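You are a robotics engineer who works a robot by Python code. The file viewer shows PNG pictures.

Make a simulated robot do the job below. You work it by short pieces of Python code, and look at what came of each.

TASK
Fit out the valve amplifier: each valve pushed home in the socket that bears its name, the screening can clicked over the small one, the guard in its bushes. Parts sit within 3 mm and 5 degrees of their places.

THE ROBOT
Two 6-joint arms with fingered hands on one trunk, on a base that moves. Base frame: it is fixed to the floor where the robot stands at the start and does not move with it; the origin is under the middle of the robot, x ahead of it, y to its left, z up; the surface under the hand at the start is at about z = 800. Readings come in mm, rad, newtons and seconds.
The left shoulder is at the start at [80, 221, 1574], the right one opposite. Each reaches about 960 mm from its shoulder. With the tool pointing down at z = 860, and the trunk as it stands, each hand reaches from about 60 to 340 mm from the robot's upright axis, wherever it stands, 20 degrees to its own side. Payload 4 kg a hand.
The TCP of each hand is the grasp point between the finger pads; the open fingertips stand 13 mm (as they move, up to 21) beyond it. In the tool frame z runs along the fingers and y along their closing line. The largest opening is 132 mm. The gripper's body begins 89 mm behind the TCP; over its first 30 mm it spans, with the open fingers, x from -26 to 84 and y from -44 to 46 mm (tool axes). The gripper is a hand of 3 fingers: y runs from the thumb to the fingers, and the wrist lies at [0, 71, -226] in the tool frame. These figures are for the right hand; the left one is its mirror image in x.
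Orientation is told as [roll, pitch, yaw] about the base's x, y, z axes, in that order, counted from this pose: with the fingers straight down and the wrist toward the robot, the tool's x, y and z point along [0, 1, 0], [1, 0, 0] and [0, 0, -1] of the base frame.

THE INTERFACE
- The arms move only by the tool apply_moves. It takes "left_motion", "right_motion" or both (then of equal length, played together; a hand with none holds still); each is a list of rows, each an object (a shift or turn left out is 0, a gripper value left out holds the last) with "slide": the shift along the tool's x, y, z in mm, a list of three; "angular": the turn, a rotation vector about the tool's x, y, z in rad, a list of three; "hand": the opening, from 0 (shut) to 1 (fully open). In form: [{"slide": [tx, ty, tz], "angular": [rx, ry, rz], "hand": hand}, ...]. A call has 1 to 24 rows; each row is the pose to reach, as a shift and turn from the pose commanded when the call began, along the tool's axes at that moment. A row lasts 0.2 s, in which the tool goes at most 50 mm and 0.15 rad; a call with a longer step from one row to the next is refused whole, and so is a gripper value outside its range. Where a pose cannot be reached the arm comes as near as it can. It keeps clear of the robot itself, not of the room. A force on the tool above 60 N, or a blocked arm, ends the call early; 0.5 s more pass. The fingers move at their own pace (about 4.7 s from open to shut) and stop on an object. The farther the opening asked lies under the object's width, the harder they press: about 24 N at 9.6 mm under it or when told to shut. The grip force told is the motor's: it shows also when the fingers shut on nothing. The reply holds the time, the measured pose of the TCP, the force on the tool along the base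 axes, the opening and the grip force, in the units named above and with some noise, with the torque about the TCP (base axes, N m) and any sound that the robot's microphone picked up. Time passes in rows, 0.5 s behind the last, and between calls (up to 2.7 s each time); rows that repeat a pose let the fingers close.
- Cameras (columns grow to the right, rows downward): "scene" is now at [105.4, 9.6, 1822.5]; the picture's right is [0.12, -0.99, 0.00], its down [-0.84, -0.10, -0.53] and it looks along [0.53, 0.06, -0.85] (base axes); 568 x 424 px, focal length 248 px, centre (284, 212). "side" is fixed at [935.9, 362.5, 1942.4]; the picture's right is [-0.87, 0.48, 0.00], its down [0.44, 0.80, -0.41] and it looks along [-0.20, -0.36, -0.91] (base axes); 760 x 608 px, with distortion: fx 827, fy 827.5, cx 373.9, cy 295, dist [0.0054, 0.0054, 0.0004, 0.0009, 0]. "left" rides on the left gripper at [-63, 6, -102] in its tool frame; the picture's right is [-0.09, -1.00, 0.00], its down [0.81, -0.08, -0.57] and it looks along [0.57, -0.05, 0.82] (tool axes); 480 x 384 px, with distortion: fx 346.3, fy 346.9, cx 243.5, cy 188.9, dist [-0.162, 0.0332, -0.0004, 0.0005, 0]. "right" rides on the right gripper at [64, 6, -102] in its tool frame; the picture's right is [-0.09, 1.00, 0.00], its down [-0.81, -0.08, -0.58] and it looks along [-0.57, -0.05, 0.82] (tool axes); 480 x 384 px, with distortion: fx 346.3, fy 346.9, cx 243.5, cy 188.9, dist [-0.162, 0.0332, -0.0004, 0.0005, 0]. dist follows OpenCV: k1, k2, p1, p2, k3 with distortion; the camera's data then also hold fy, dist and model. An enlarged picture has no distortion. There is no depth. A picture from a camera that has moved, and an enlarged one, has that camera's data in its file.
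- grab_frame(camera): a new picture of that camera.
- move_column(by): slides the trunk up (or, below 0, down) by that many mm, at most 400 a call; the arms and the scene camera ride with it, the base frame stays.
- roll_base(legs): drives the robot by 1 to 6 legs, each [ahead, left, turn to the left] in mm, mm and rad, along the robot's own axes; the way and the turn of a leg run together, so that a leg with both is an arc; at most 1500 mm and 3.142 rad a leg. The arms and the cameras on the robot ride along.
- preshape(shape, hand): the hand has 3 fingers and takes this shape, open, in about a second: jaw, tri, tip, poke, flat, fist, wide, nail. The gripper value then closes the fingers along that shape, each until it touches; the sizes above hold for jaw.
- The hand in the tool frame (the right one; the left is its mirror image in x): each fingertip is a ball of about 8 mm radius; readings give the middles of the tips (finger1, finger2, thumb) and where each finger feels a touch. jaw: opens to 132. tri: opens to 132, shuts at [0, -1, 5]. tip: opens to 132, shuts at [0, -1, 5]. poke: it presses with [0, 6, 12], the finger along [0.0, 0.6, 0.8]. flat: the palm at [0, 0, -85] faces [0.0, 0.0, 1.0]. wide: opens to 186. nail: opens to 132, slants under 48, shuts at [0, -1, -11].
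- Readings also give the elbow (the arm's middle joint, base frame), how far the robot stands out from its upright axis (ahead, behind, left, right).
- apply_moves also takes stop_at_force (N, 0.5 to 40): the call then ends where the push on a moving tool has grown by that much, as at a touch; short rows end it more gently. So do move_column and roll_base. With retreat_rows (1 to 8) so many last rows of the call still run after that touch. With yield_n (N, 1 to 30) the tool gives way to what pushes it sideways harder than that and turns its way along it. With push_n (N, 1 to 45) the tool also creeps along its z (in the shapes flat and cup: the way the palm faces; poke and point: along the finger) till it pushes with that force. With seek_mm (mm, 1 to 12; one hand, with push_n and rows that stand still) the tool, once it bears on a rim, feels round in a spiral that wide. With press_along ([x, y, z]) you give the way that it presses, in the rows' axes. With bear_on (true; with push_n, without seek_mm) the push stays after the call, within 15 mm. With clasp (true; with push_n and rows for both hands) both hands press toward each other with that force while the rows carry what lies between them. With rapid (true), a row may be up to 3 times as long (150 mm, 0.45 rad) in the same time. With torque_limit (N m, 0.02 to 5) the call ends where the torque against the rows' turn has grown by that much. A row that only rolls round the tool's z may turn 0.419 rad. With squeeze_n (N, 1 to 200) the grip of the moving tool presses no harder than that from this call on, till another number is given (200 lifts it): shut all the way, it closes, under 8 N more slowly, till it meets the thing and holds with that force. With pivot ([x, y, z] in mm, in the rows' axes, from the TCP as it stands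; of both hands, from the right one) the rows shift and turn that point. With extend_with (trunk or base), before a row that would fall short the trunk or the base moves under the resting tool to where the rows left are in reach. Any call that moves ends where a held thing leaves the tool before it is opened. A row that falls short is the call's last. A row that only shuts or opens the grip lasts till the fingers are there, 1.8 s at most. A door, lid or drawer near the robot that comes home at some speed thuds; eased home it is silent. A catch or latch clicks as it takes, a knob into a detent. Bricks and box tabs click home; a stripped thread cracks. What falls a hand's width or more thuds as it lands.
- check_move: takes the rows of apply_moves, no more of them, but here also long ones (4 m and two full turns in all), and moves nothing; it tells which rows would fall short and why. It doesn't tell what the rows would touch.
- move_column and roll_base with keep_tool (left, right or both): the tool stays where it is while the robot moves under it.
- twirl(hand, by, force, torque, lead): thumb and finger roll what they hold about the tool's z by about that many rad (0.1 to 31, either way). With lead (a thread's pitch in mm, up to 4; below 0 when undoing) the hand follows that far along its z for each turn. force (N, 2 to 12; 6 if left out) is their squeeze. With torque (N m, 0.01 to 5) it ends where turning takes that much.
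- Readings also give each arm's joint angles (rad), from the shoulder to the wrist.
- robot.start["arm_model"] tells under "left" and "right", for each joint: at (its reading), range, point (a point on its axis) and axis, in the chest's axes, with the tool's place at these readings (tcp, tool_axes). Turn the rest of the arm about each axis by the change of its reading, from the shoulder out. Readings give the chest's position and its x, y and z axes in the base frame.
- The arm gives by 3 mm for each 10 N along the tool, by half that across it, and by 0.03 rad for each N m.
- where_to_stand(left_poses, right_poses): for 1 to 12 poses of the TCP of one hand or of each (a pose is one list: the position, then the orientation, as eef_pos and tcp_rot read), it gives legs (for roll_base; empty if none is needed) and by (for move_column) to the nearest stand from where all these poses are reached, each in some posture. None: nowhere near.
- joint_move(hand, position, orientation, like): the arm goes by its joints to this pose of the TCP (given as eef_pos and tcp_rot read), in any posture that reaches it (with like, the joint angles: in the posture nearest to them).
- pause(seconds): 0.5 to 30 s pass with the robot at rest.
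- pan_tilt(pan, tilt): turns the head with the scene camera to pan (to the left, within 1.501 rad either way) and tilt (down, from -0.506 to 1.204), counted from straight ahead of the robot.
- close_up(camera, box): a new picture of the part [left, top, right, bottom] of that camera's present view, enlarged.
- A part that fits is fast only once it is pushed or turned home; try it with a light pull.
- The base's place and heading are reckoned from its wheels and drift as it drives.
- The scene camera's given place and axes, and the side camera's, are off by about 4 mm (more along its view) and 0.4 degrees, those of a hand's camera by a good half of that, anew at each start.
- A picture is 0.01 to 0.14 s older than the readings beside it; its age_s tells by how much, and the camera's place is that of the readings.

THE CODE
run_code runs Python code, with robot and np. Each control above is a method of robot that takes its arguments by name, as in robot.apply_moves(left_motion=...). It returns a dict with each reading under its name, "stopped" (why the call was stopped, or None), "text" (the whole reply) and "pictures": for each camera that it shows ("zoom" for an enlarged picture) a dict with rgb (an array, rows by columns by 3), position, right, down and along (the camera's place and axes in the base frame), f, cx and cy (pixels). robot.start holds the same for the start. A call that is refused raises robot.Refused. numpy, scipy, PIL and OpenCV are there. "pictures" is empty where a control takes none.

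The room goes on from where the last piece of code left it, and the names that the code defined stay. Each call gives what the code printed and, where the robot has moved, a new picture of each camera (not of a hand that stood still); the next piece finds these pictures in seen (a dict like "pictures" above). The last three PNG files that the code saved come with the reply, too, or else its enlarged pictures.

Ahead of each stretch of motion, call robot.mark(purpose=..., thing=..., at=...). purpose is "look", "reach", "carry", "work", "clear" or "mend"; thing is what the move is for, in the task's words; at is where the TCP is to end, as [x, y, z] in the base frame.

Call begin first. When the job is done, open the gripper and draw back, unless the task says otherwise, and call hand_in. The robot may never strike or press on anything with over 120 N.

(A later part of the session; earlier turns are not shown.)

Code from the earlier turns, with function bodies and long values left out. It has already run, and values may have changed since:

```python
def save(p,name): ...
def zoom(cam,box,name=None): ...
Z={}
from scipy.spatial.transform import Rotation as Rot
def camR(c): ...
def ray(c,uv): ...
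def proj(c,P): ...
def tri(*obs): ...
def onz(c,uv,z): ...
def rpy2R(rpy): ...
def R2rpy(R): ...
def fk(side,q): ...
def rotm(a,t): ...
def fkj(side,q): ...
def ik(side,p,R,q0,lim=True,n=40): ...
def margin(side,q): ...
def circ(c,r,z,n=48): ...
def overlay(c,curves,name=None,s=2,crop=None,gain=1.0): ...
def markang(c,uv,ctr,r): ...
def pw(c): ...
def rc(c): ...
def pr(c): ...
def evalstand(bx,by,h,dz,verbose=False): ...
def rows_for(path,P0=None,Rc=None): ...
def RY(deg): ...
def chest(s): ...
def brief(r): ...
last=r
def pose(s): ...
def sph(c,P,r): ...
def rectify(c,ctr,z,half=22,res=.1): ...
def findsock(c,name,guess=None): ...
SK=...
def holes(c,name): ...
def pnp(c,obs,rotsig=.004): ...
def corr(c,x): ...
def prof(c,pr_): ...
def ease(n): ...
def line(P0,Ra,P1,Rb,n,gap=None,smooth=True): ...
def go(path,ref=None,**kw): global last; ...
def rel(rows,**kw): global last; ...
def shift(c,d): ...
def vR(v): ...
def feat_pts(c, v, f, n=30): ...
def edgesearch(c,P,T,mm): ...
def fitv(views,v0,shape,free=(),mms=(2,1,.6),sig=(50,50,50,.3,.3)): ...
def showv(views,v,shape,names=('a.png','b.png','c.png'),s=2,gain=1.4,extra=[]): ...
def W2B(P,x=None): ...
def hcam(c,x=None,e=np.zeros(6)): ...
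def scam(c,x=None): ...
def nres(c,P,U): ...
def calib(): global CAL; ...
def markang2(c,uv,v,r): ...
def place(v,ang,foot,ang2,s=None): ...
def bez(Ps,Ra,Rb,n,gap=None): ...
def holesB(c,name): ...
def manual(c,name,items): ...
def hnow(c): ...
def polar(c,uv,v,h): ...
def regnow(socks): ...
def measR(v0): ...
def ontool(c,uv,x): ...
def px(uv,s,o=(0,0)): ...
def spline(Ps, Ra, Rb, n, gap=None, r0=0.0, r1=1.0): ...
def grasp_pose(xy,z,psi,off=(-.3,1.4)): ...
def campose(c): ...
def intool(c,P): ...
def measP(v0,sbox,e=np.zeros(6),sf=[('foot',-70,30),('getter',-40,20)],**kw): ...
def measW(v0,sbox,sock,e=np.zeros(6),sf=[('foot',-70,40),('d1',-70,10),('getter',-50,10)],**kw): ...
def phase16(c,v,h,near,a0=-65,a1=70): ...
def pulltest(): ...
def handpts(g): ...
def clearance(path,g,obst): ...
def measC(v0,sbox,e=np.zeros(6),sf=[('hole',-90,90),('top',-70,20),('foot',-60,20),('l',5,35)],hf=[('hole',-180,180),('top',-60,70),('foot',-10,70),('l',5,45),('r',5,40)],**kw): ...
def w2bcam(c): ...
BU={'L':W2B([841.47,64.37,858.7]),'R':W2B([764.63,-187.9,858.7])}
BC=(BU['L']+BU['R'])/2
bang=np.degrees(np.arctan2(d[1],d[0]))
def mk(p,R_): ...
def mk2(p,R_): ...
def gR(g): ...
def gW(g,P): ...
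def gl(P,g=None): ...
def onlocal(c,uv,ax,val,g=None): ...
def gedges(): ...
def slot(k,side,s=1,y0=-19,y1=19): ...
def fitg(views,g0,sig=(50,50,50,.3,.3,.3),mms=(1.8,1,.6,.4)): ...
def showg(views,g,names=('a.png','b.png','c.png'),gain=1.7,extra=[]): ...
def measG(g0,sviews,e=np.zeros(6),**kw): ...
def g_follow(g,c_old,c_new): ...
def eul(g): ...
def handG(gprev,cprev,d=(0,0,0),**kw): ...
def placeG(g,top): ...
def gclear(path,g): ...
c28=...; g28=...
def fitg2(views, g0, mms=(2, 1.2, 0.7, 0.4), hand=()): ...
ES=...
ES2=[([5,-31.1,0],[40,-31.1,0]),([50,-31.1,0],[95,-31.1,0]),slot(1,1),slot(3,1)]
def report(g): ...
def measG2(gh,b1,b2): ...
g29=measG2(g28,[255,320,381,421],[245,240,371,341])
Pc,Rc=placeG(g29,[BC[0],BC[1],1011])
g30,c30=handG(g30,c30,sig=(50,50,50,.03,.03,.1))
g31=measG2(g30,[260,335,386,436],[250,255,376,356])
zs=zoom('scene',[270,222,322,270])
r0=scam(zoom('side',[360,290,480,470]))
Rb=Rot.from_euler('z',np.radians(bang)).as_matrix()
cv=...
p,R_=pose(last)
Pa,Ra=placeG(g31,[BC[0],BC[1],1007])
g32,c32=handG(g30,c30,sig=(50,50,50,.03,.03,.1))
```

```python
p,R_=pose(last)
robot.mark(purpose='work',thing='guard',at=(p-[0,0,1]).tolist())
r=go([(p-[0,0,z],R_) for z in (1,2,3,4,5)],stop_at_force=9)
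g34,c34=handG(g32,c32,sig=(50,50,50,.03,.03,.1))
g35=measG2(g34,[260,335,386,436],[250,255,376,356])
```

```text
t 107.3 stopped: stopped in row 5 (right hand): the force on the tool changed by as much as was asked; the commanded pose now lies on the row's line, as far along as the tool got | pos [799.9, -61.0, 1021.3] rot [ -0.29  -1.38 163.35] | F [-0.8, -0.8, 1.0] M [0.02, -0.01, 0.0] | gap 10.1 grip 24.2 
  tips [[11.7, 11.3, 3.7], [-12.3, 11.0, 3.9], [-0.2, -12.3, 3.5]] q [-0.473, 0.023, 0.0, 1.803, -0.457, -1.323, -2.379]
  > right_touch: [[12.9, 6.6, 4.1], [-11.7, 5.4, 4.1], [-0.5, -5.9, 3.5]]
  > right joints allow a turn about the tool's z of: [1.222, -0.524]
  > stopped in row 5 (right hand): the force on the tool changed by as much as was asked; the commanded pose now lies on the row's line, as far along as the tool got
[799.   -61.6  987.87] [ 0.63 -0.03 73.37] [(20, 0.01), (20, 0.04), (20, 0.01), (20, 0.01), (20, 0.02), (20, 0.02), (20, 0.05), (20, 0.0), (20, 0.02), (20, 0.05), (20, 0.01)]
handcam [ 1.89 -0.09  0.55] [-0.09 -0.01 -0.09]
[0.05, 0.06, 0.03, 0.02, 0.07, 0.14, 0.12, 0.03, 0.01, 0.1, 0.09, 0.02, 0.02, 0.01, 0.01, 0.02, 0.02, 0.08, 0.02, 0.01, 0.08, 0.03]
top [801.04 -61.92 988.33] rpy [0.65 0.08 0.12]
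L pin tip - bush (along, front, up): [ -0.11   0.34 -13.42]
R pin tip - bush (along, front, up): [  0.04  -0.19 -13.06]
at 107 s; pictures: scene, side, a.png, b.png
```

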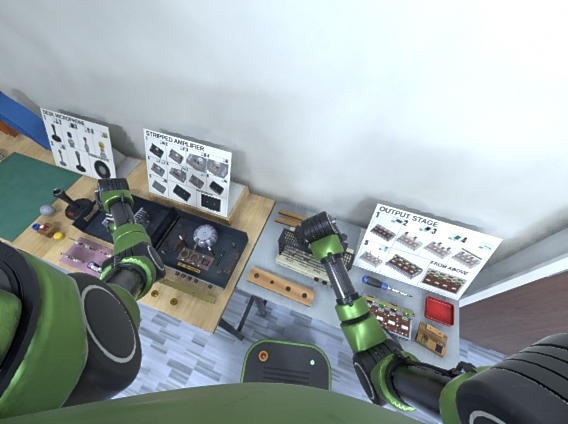

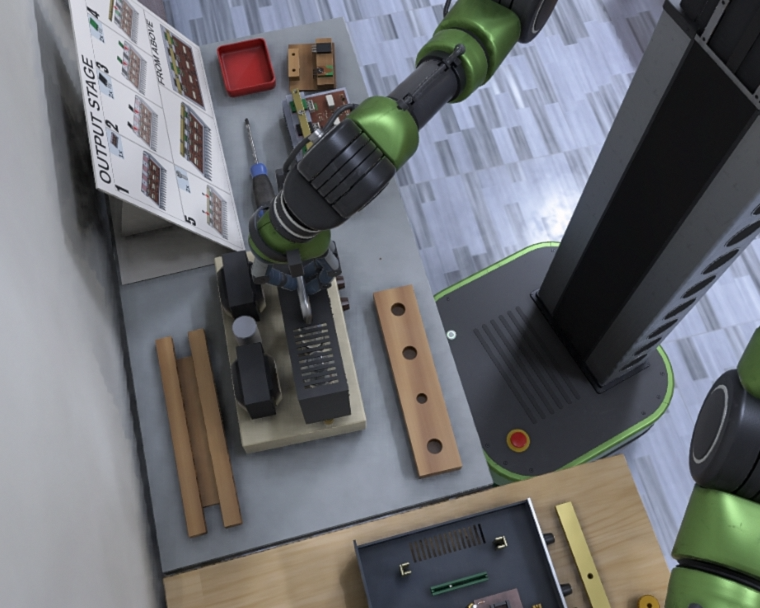

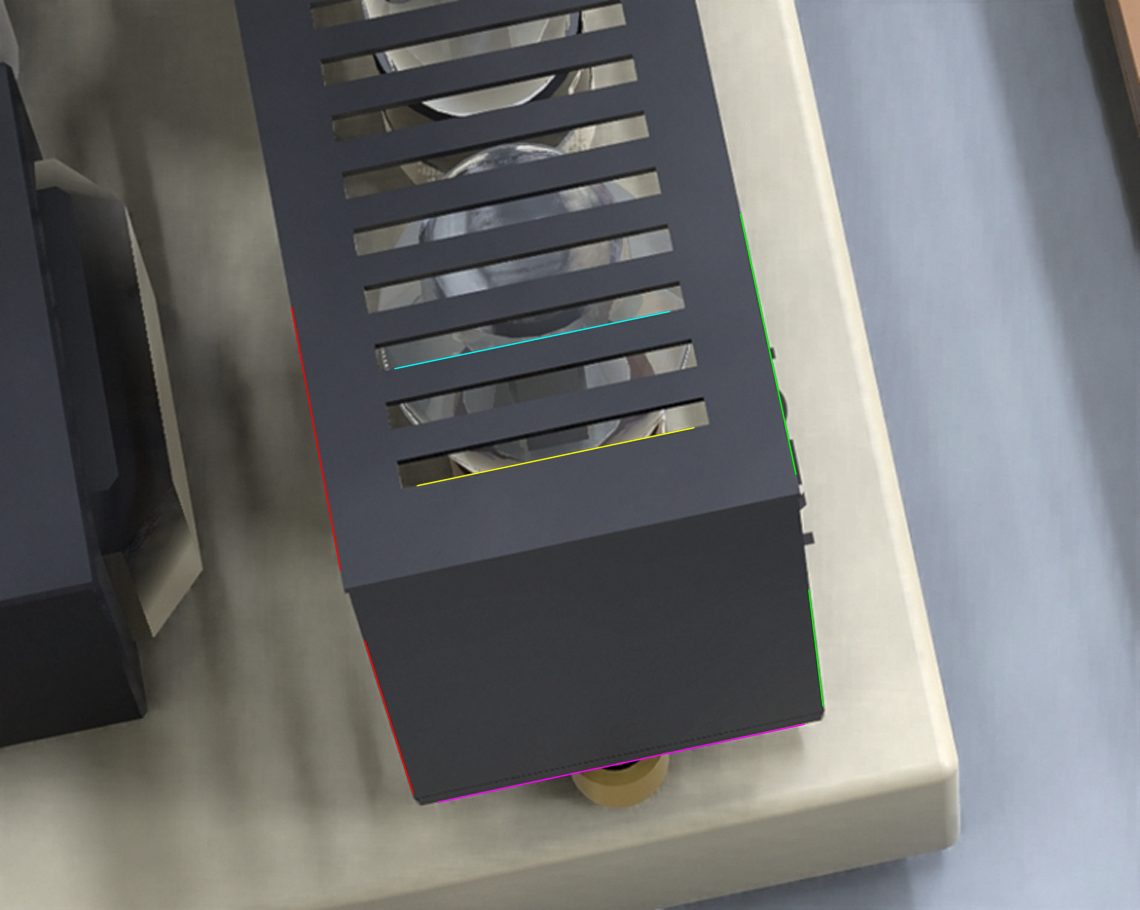

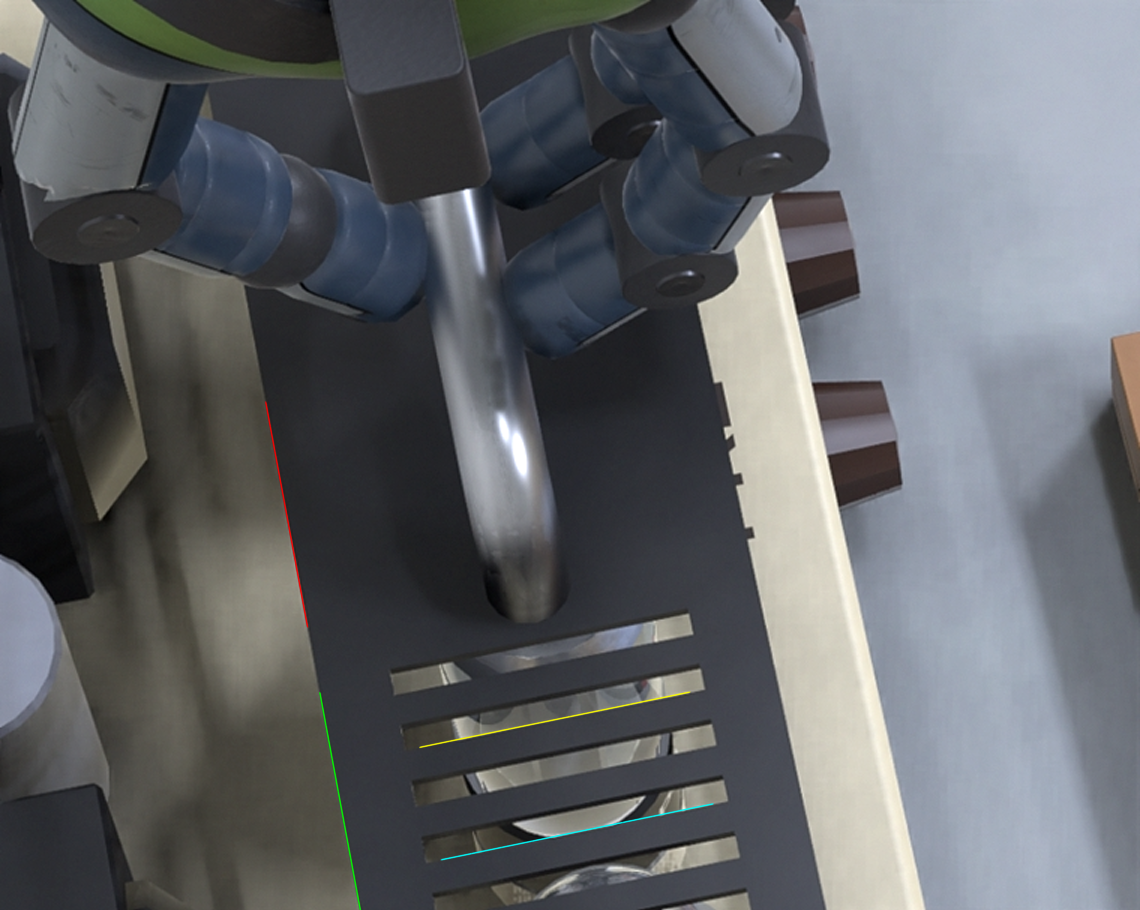

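```python
p,R_=pose(last); d=Rb@np.array([0,1.3,0])
robot.mark(purpose='work',thing='guard',at=(p+d).tolist())
r=go([(p+d,R_)]*4,push_n=20,press_along=(R_.T@np.array([0,0,-1.])).tolist())
g36,c36=handG(g34,c34,sig=(50,50,50,.03,.03,.1))
g37=measG2(g36,[260,335,386,436],[250,255,376,356])
save(zoom('side',[300,395,356,440]),'c.png')
```

```text
t 108.5 stopped: None | pos [798.5, -60.5, 1019.8] rot [ -0.52  -1.15 163.35] | F [-0.9, -0.6, 14.9] M [0.0, 0.04, 0.01] | gap 11.6 grip 23.4 
  tips [[11.6, 10.1, 3.6], [-11.6, 10.4, 3.6], [-0.2, -12.3, 3.5]] q [-0.476, 0.017, 0.0, 1.798, -0.459, -1.311, -2.372]
  > right_mean force: [-0.64, -0.59, 12.84]
  > right_touch: [[12.2, 5.5, 2.6], [-11.6, 5.0, 2.9], [0.0, -7.0, 2.8]]
  > right joints allow a turn about the tool's z of: [1.222, -0.524]
[800.17 -61.05 989.03] [ 0.11 -0.2  73.31] [(20, 0.01), (20, 0.04), (20, 0.0), (20, 0.0), (20, 0.03), (20, 0.02), (20, 0.05), (20, 0.01), (20, 0.03), (20, 0.13), (19, 0.02)]
handcam [-0.13  0.16 -0.18] [-0.24  0.08 -0.06]
[0.01, 0.04, 0.03, 0.02, 0.03, 0.13, 0.08, 0.03, 0.01, 0.1, 0.09, 0.04, 0.02, 0.01, 0.0, 0.01, 0.01, 0.08, 0.01, 0.04, 0.14, 0.09]
top [799.97 -61.46 988.62] rpy [0.14 0.09 0.1 ]
L pin tip - bush (along, front, up): [ -0.01   0.25 -13.18]
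R pin tip - bush (along, front, up): [  0.14  -0.23 -12.75]
at 109 s; pictures: scene, side, a.png, b.png, c.png
```

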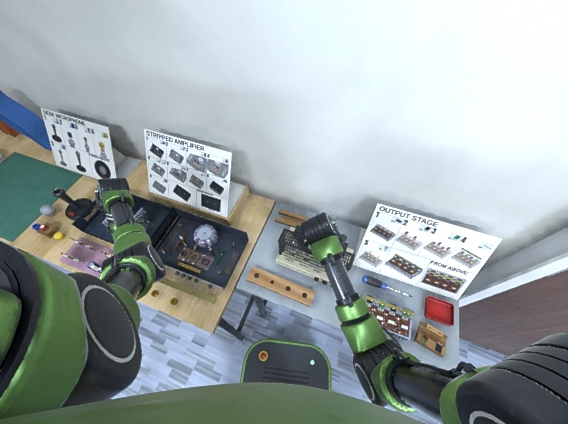

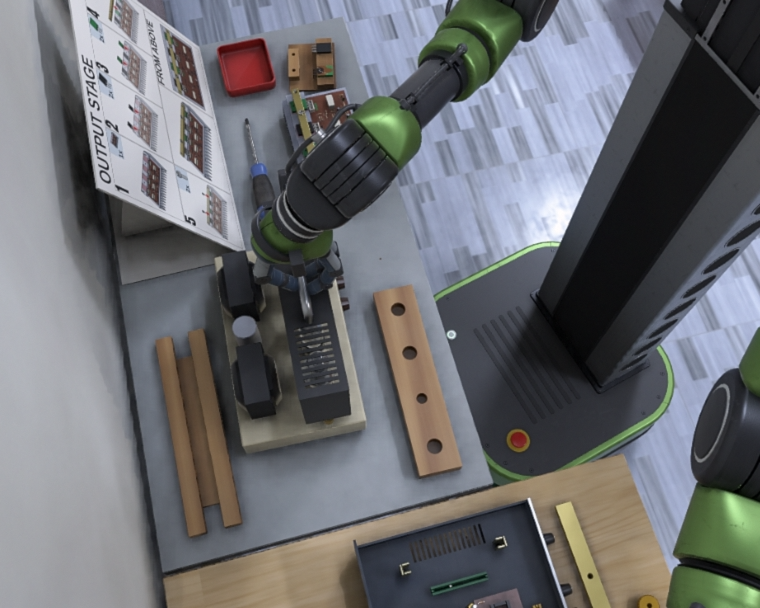

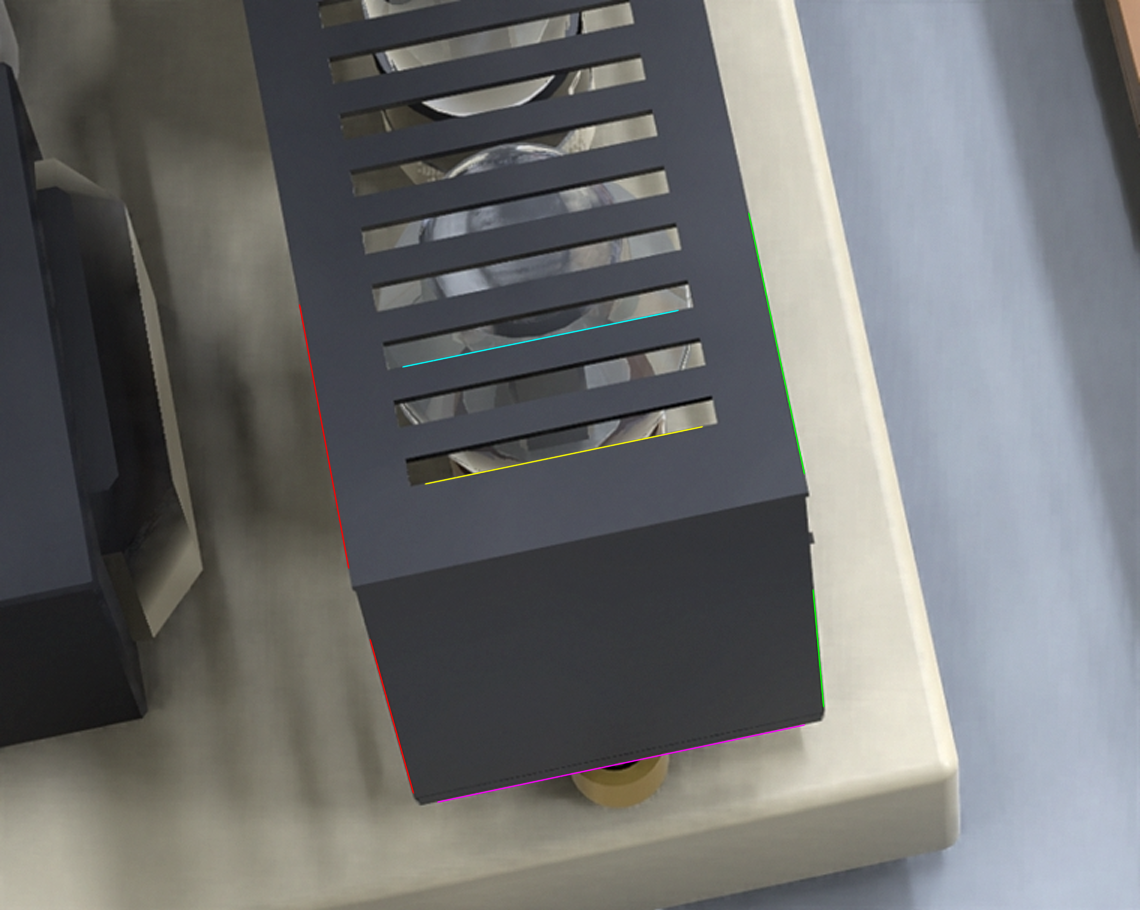

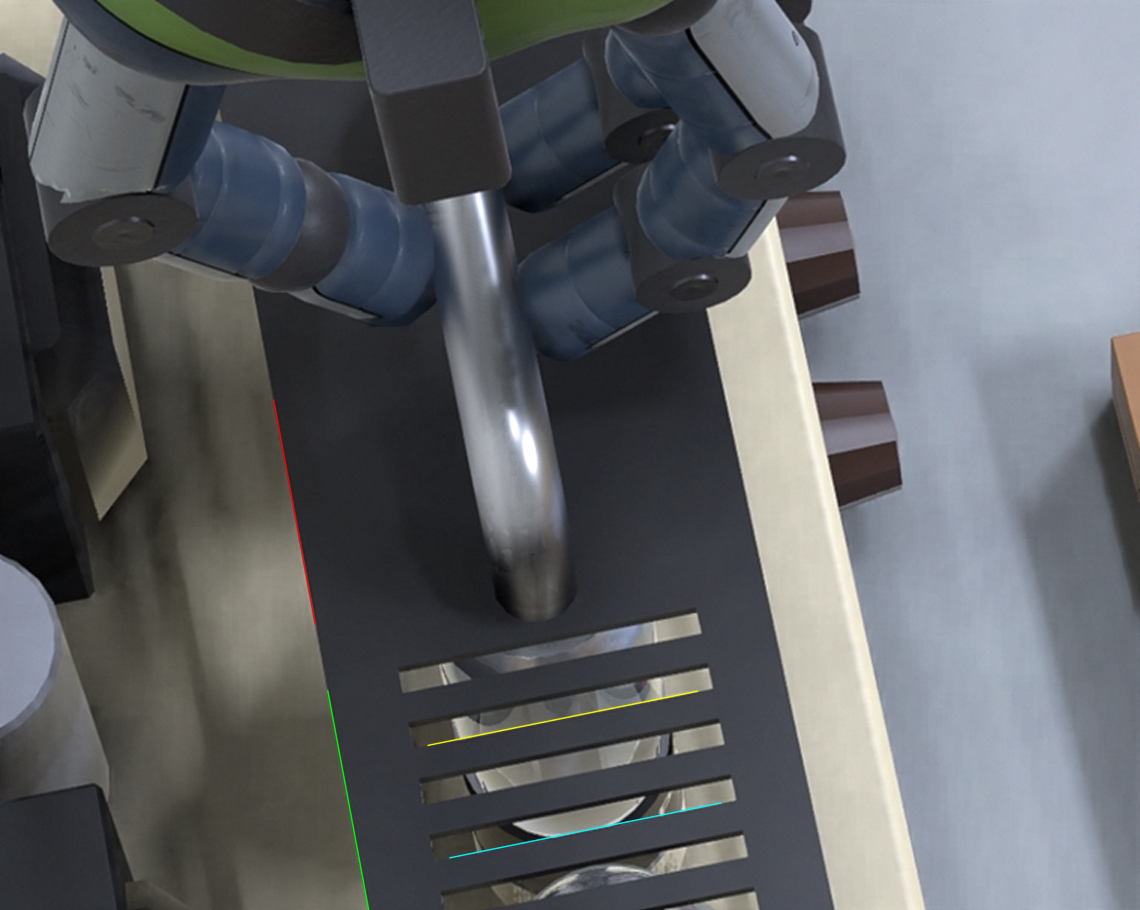

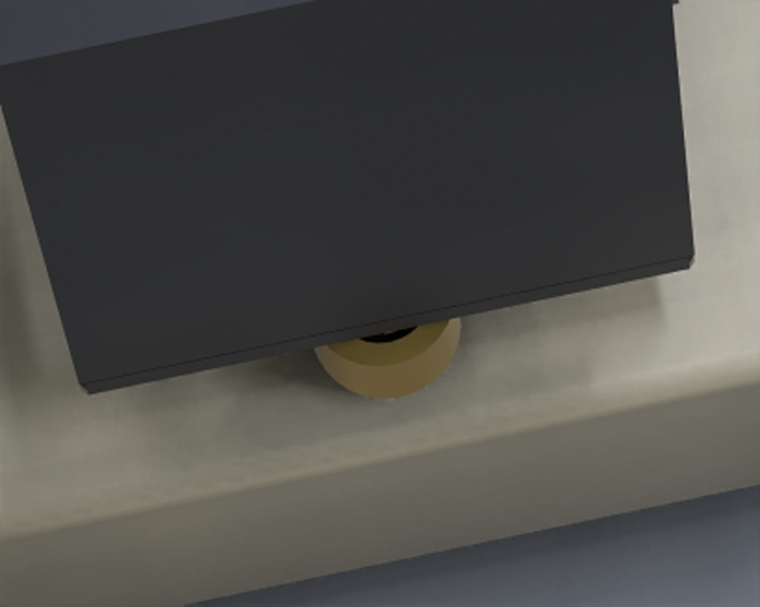

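```python
p,R_=pose(last); T=np.array([620,-270,1085.])
def mk(p,R_): return spline([p,p+[0,0,55],p+[-40,-30,72],T],R_,RY(150),14,gap=132,r0=.2,r1=1)
ck=robot.check_move(right_motion=rows_for(mk(p,R_),p,R_))['text']; print(ck)
if 'every row' in ck:
    robot.mark(purpose='clear',thing='guard',at=T.tolist())
    go([(p+[0,0,3.5],R_),(p+[0,0,3.5],R_,36)])
    go(mk(*pose(last)))
    views=[(scam(zoom('side',[260,335,386,436])),ES),(scam(zoom('side',[250,255,376,356])),ES2),(scam(zoom('side',[235,155,361,256])),[([-140.6,-28,0],[-140.6,28,0]),([-135,-31.1,0],[-70,-31.1,0]),slot(9,0,-1),slot(5,0,-1)])]
    gf,info=fitg(views,g37,sig=(50,50,1,.3,.01,.3)); print(info); report(gf)
    save(zoom('scene',[268,215,372,295]),'a.png'); save(zoom('scene',[315,245,365,285]),'b.png'); save(zoom('side',[190,150,480,480]),'c.png')
```

```text
every row is in reach
right fingertips at the last pose, as now bent (base frame): [[606.0, -277.0, 1075.0], [618.0, -256.0, 1075.0], [631.0, -277.0, 1075.0]]
t 109.8 stopped: None | pos [797.0, -61.8, 1015.5] rot [ -0.34  -1.32 163.35] | F [-0.4, 0.0, -0.2] M [0.02, -0.02, -0.01] | gap 36.0 grip 0.0 
  tips [[12.0, 24.2, 4.4], [-12.2, 23.9, 4.9], [0.1, -26.2, 3.6]] q [-0.478, 0.014, 0.0, 1.794, -0.459, -1.309, -2.368]
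  > right joints allow a turn about the tool's z of: [1.222, -0.524]
t 113.1 stopped: None | pos [621.7, -270.2, 1085.2] rot [ -0.17  -0.4  150.23] | F [1.3, 0.5, 0.5] M [0.01, -0.02, 0.01] | gap 131.7 grip 0.1 
  tips [[11.5, 74.8, 4.4], [-11.8, 75.0, 4.8], [-0.2, -74.5, 4.2]] q [0.093, -0.552, 0.0, 2.457, -0.274, -1.269, -2.723]
  > right joints allow a turn about the tool's z of: [1.047, -0.175]
[(20, 0.0), (20, 0.1), (19, 0.05), (20, 0.05), (20, 0.12), (20, 0.16), (20, 0.05), (20, 0.02), (14, 0.06), (20, 0.06), (20, 0.06), (20, 0.07), (20, 0.02), (20, 0.09), (20, 0.03)]
top [799.76 -61.59 988.01] rpy [0.12 0.06 0.09]
L pin tip - bush (along, front, up): [ -0.11   0.33 -13.71]
R pin tip - bush (along, front, up): [  0.04  -0.06 -13.44]
at 113 s; pictures: scene, right, side, a.png, b.png, c.png
```

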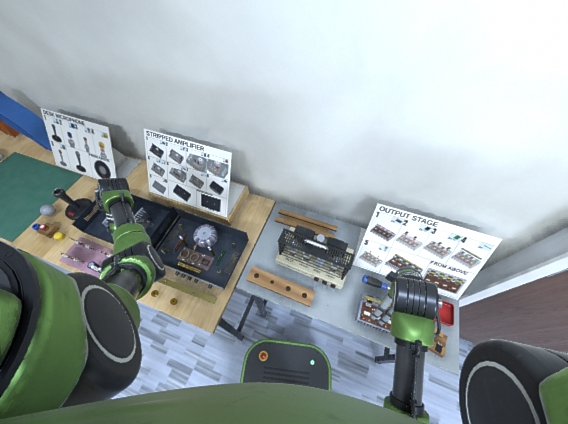

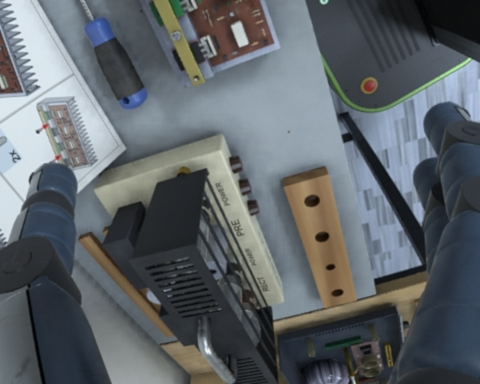

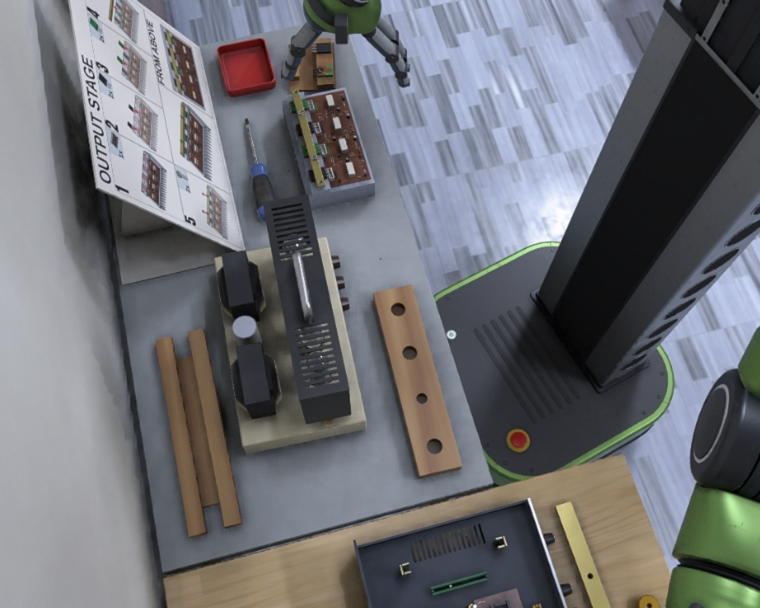

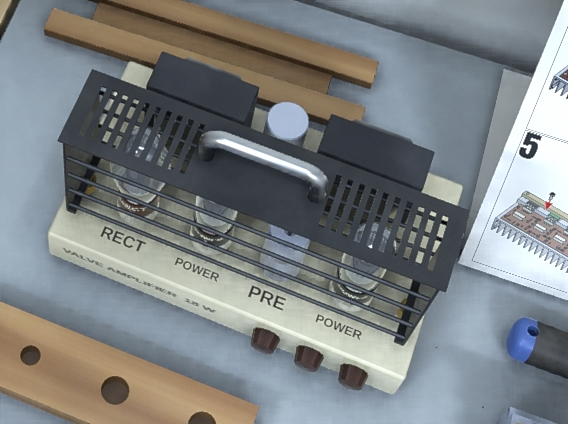

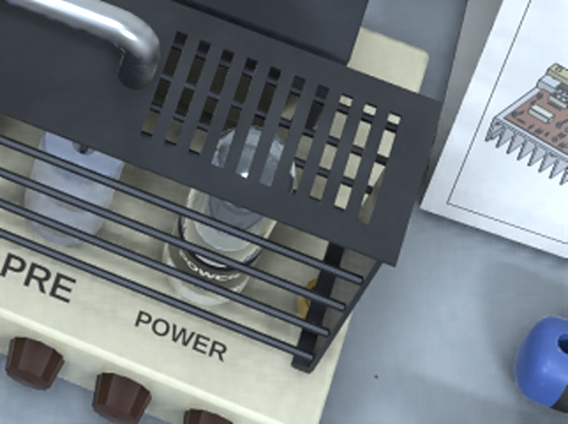

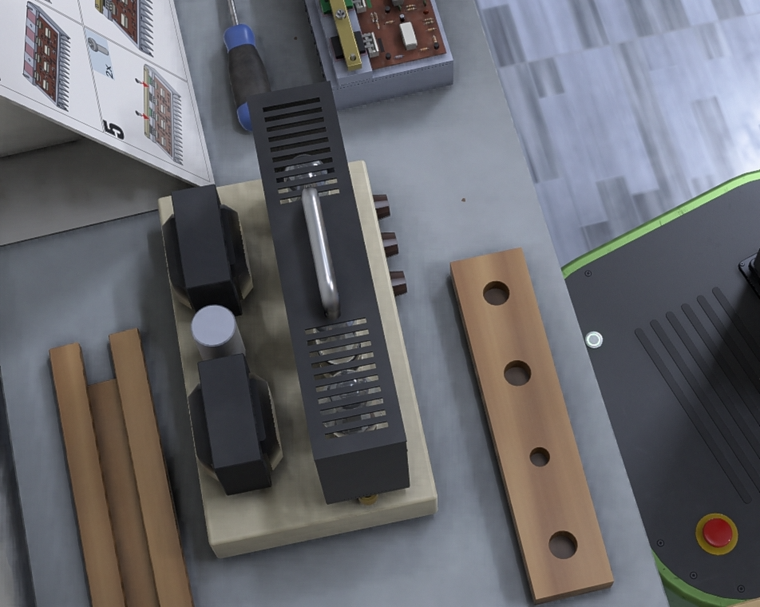

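```python
overlay(zoom('right',[145,140,225,204]),[],'a.png',gain=1.4); overlay(zoom('right',[160,160,300,320]),[],'b.png',gain=1.3); overlay(zoom('scene',[272,238,322,276]),[],'c.png',gain=1.1);
```

```text
at 113 s; pictures: a.png, b.png, c.png
```

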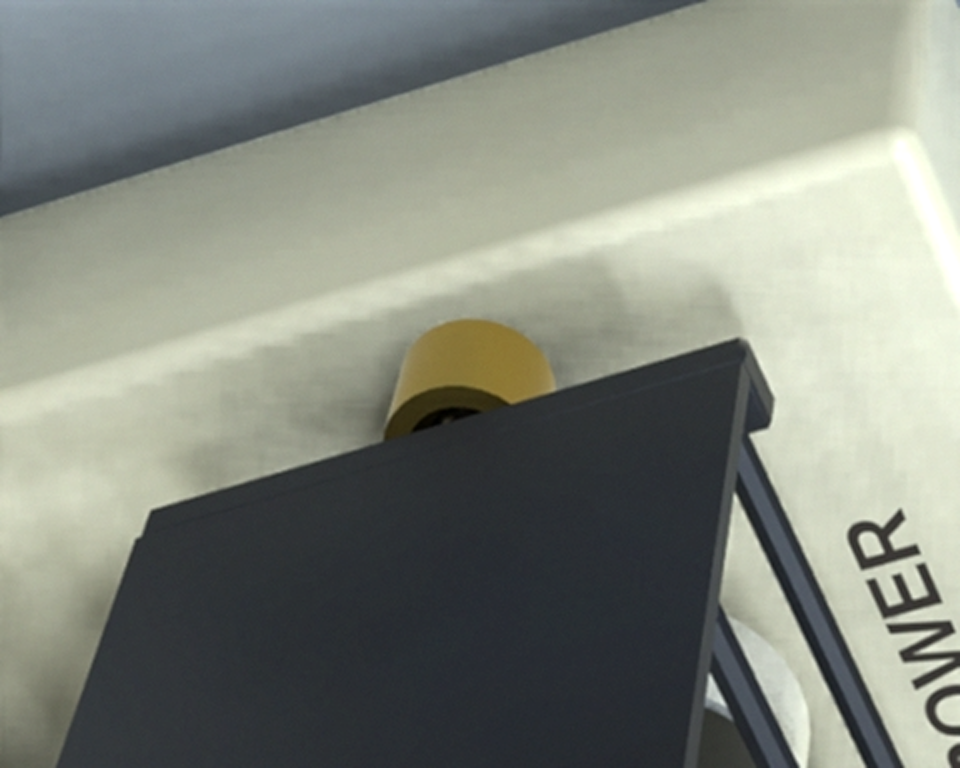

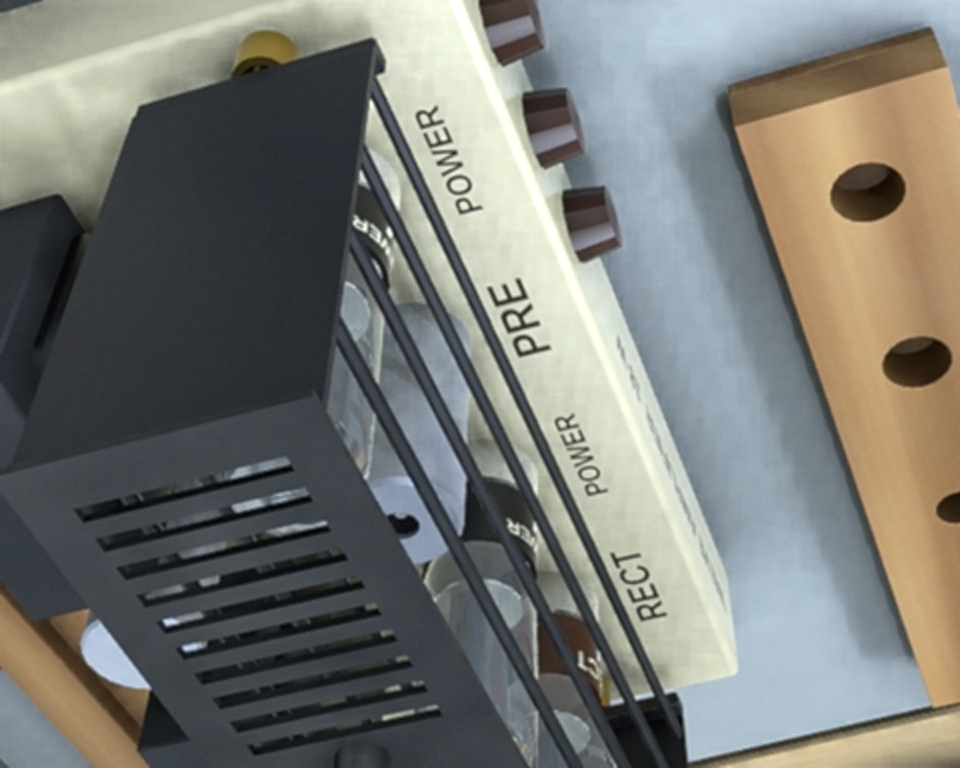

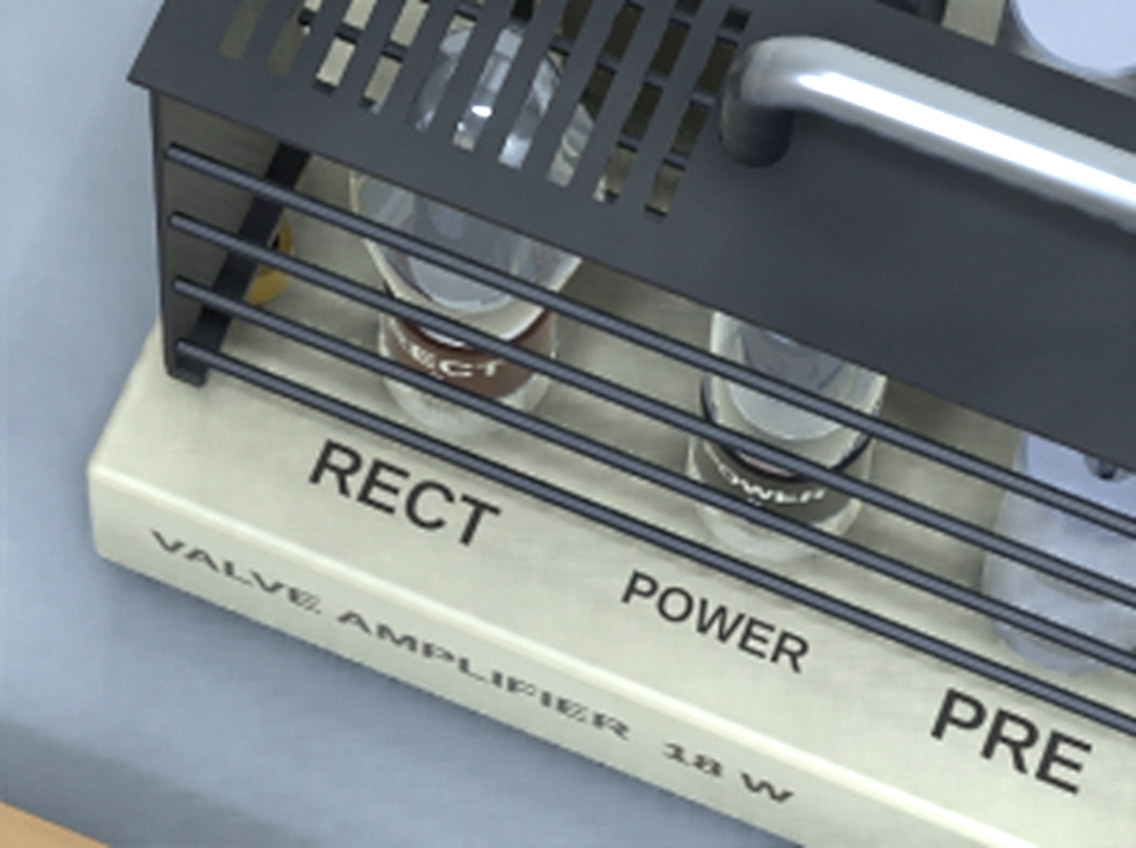

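Request:
hand_in()

```text
Handed in.
```

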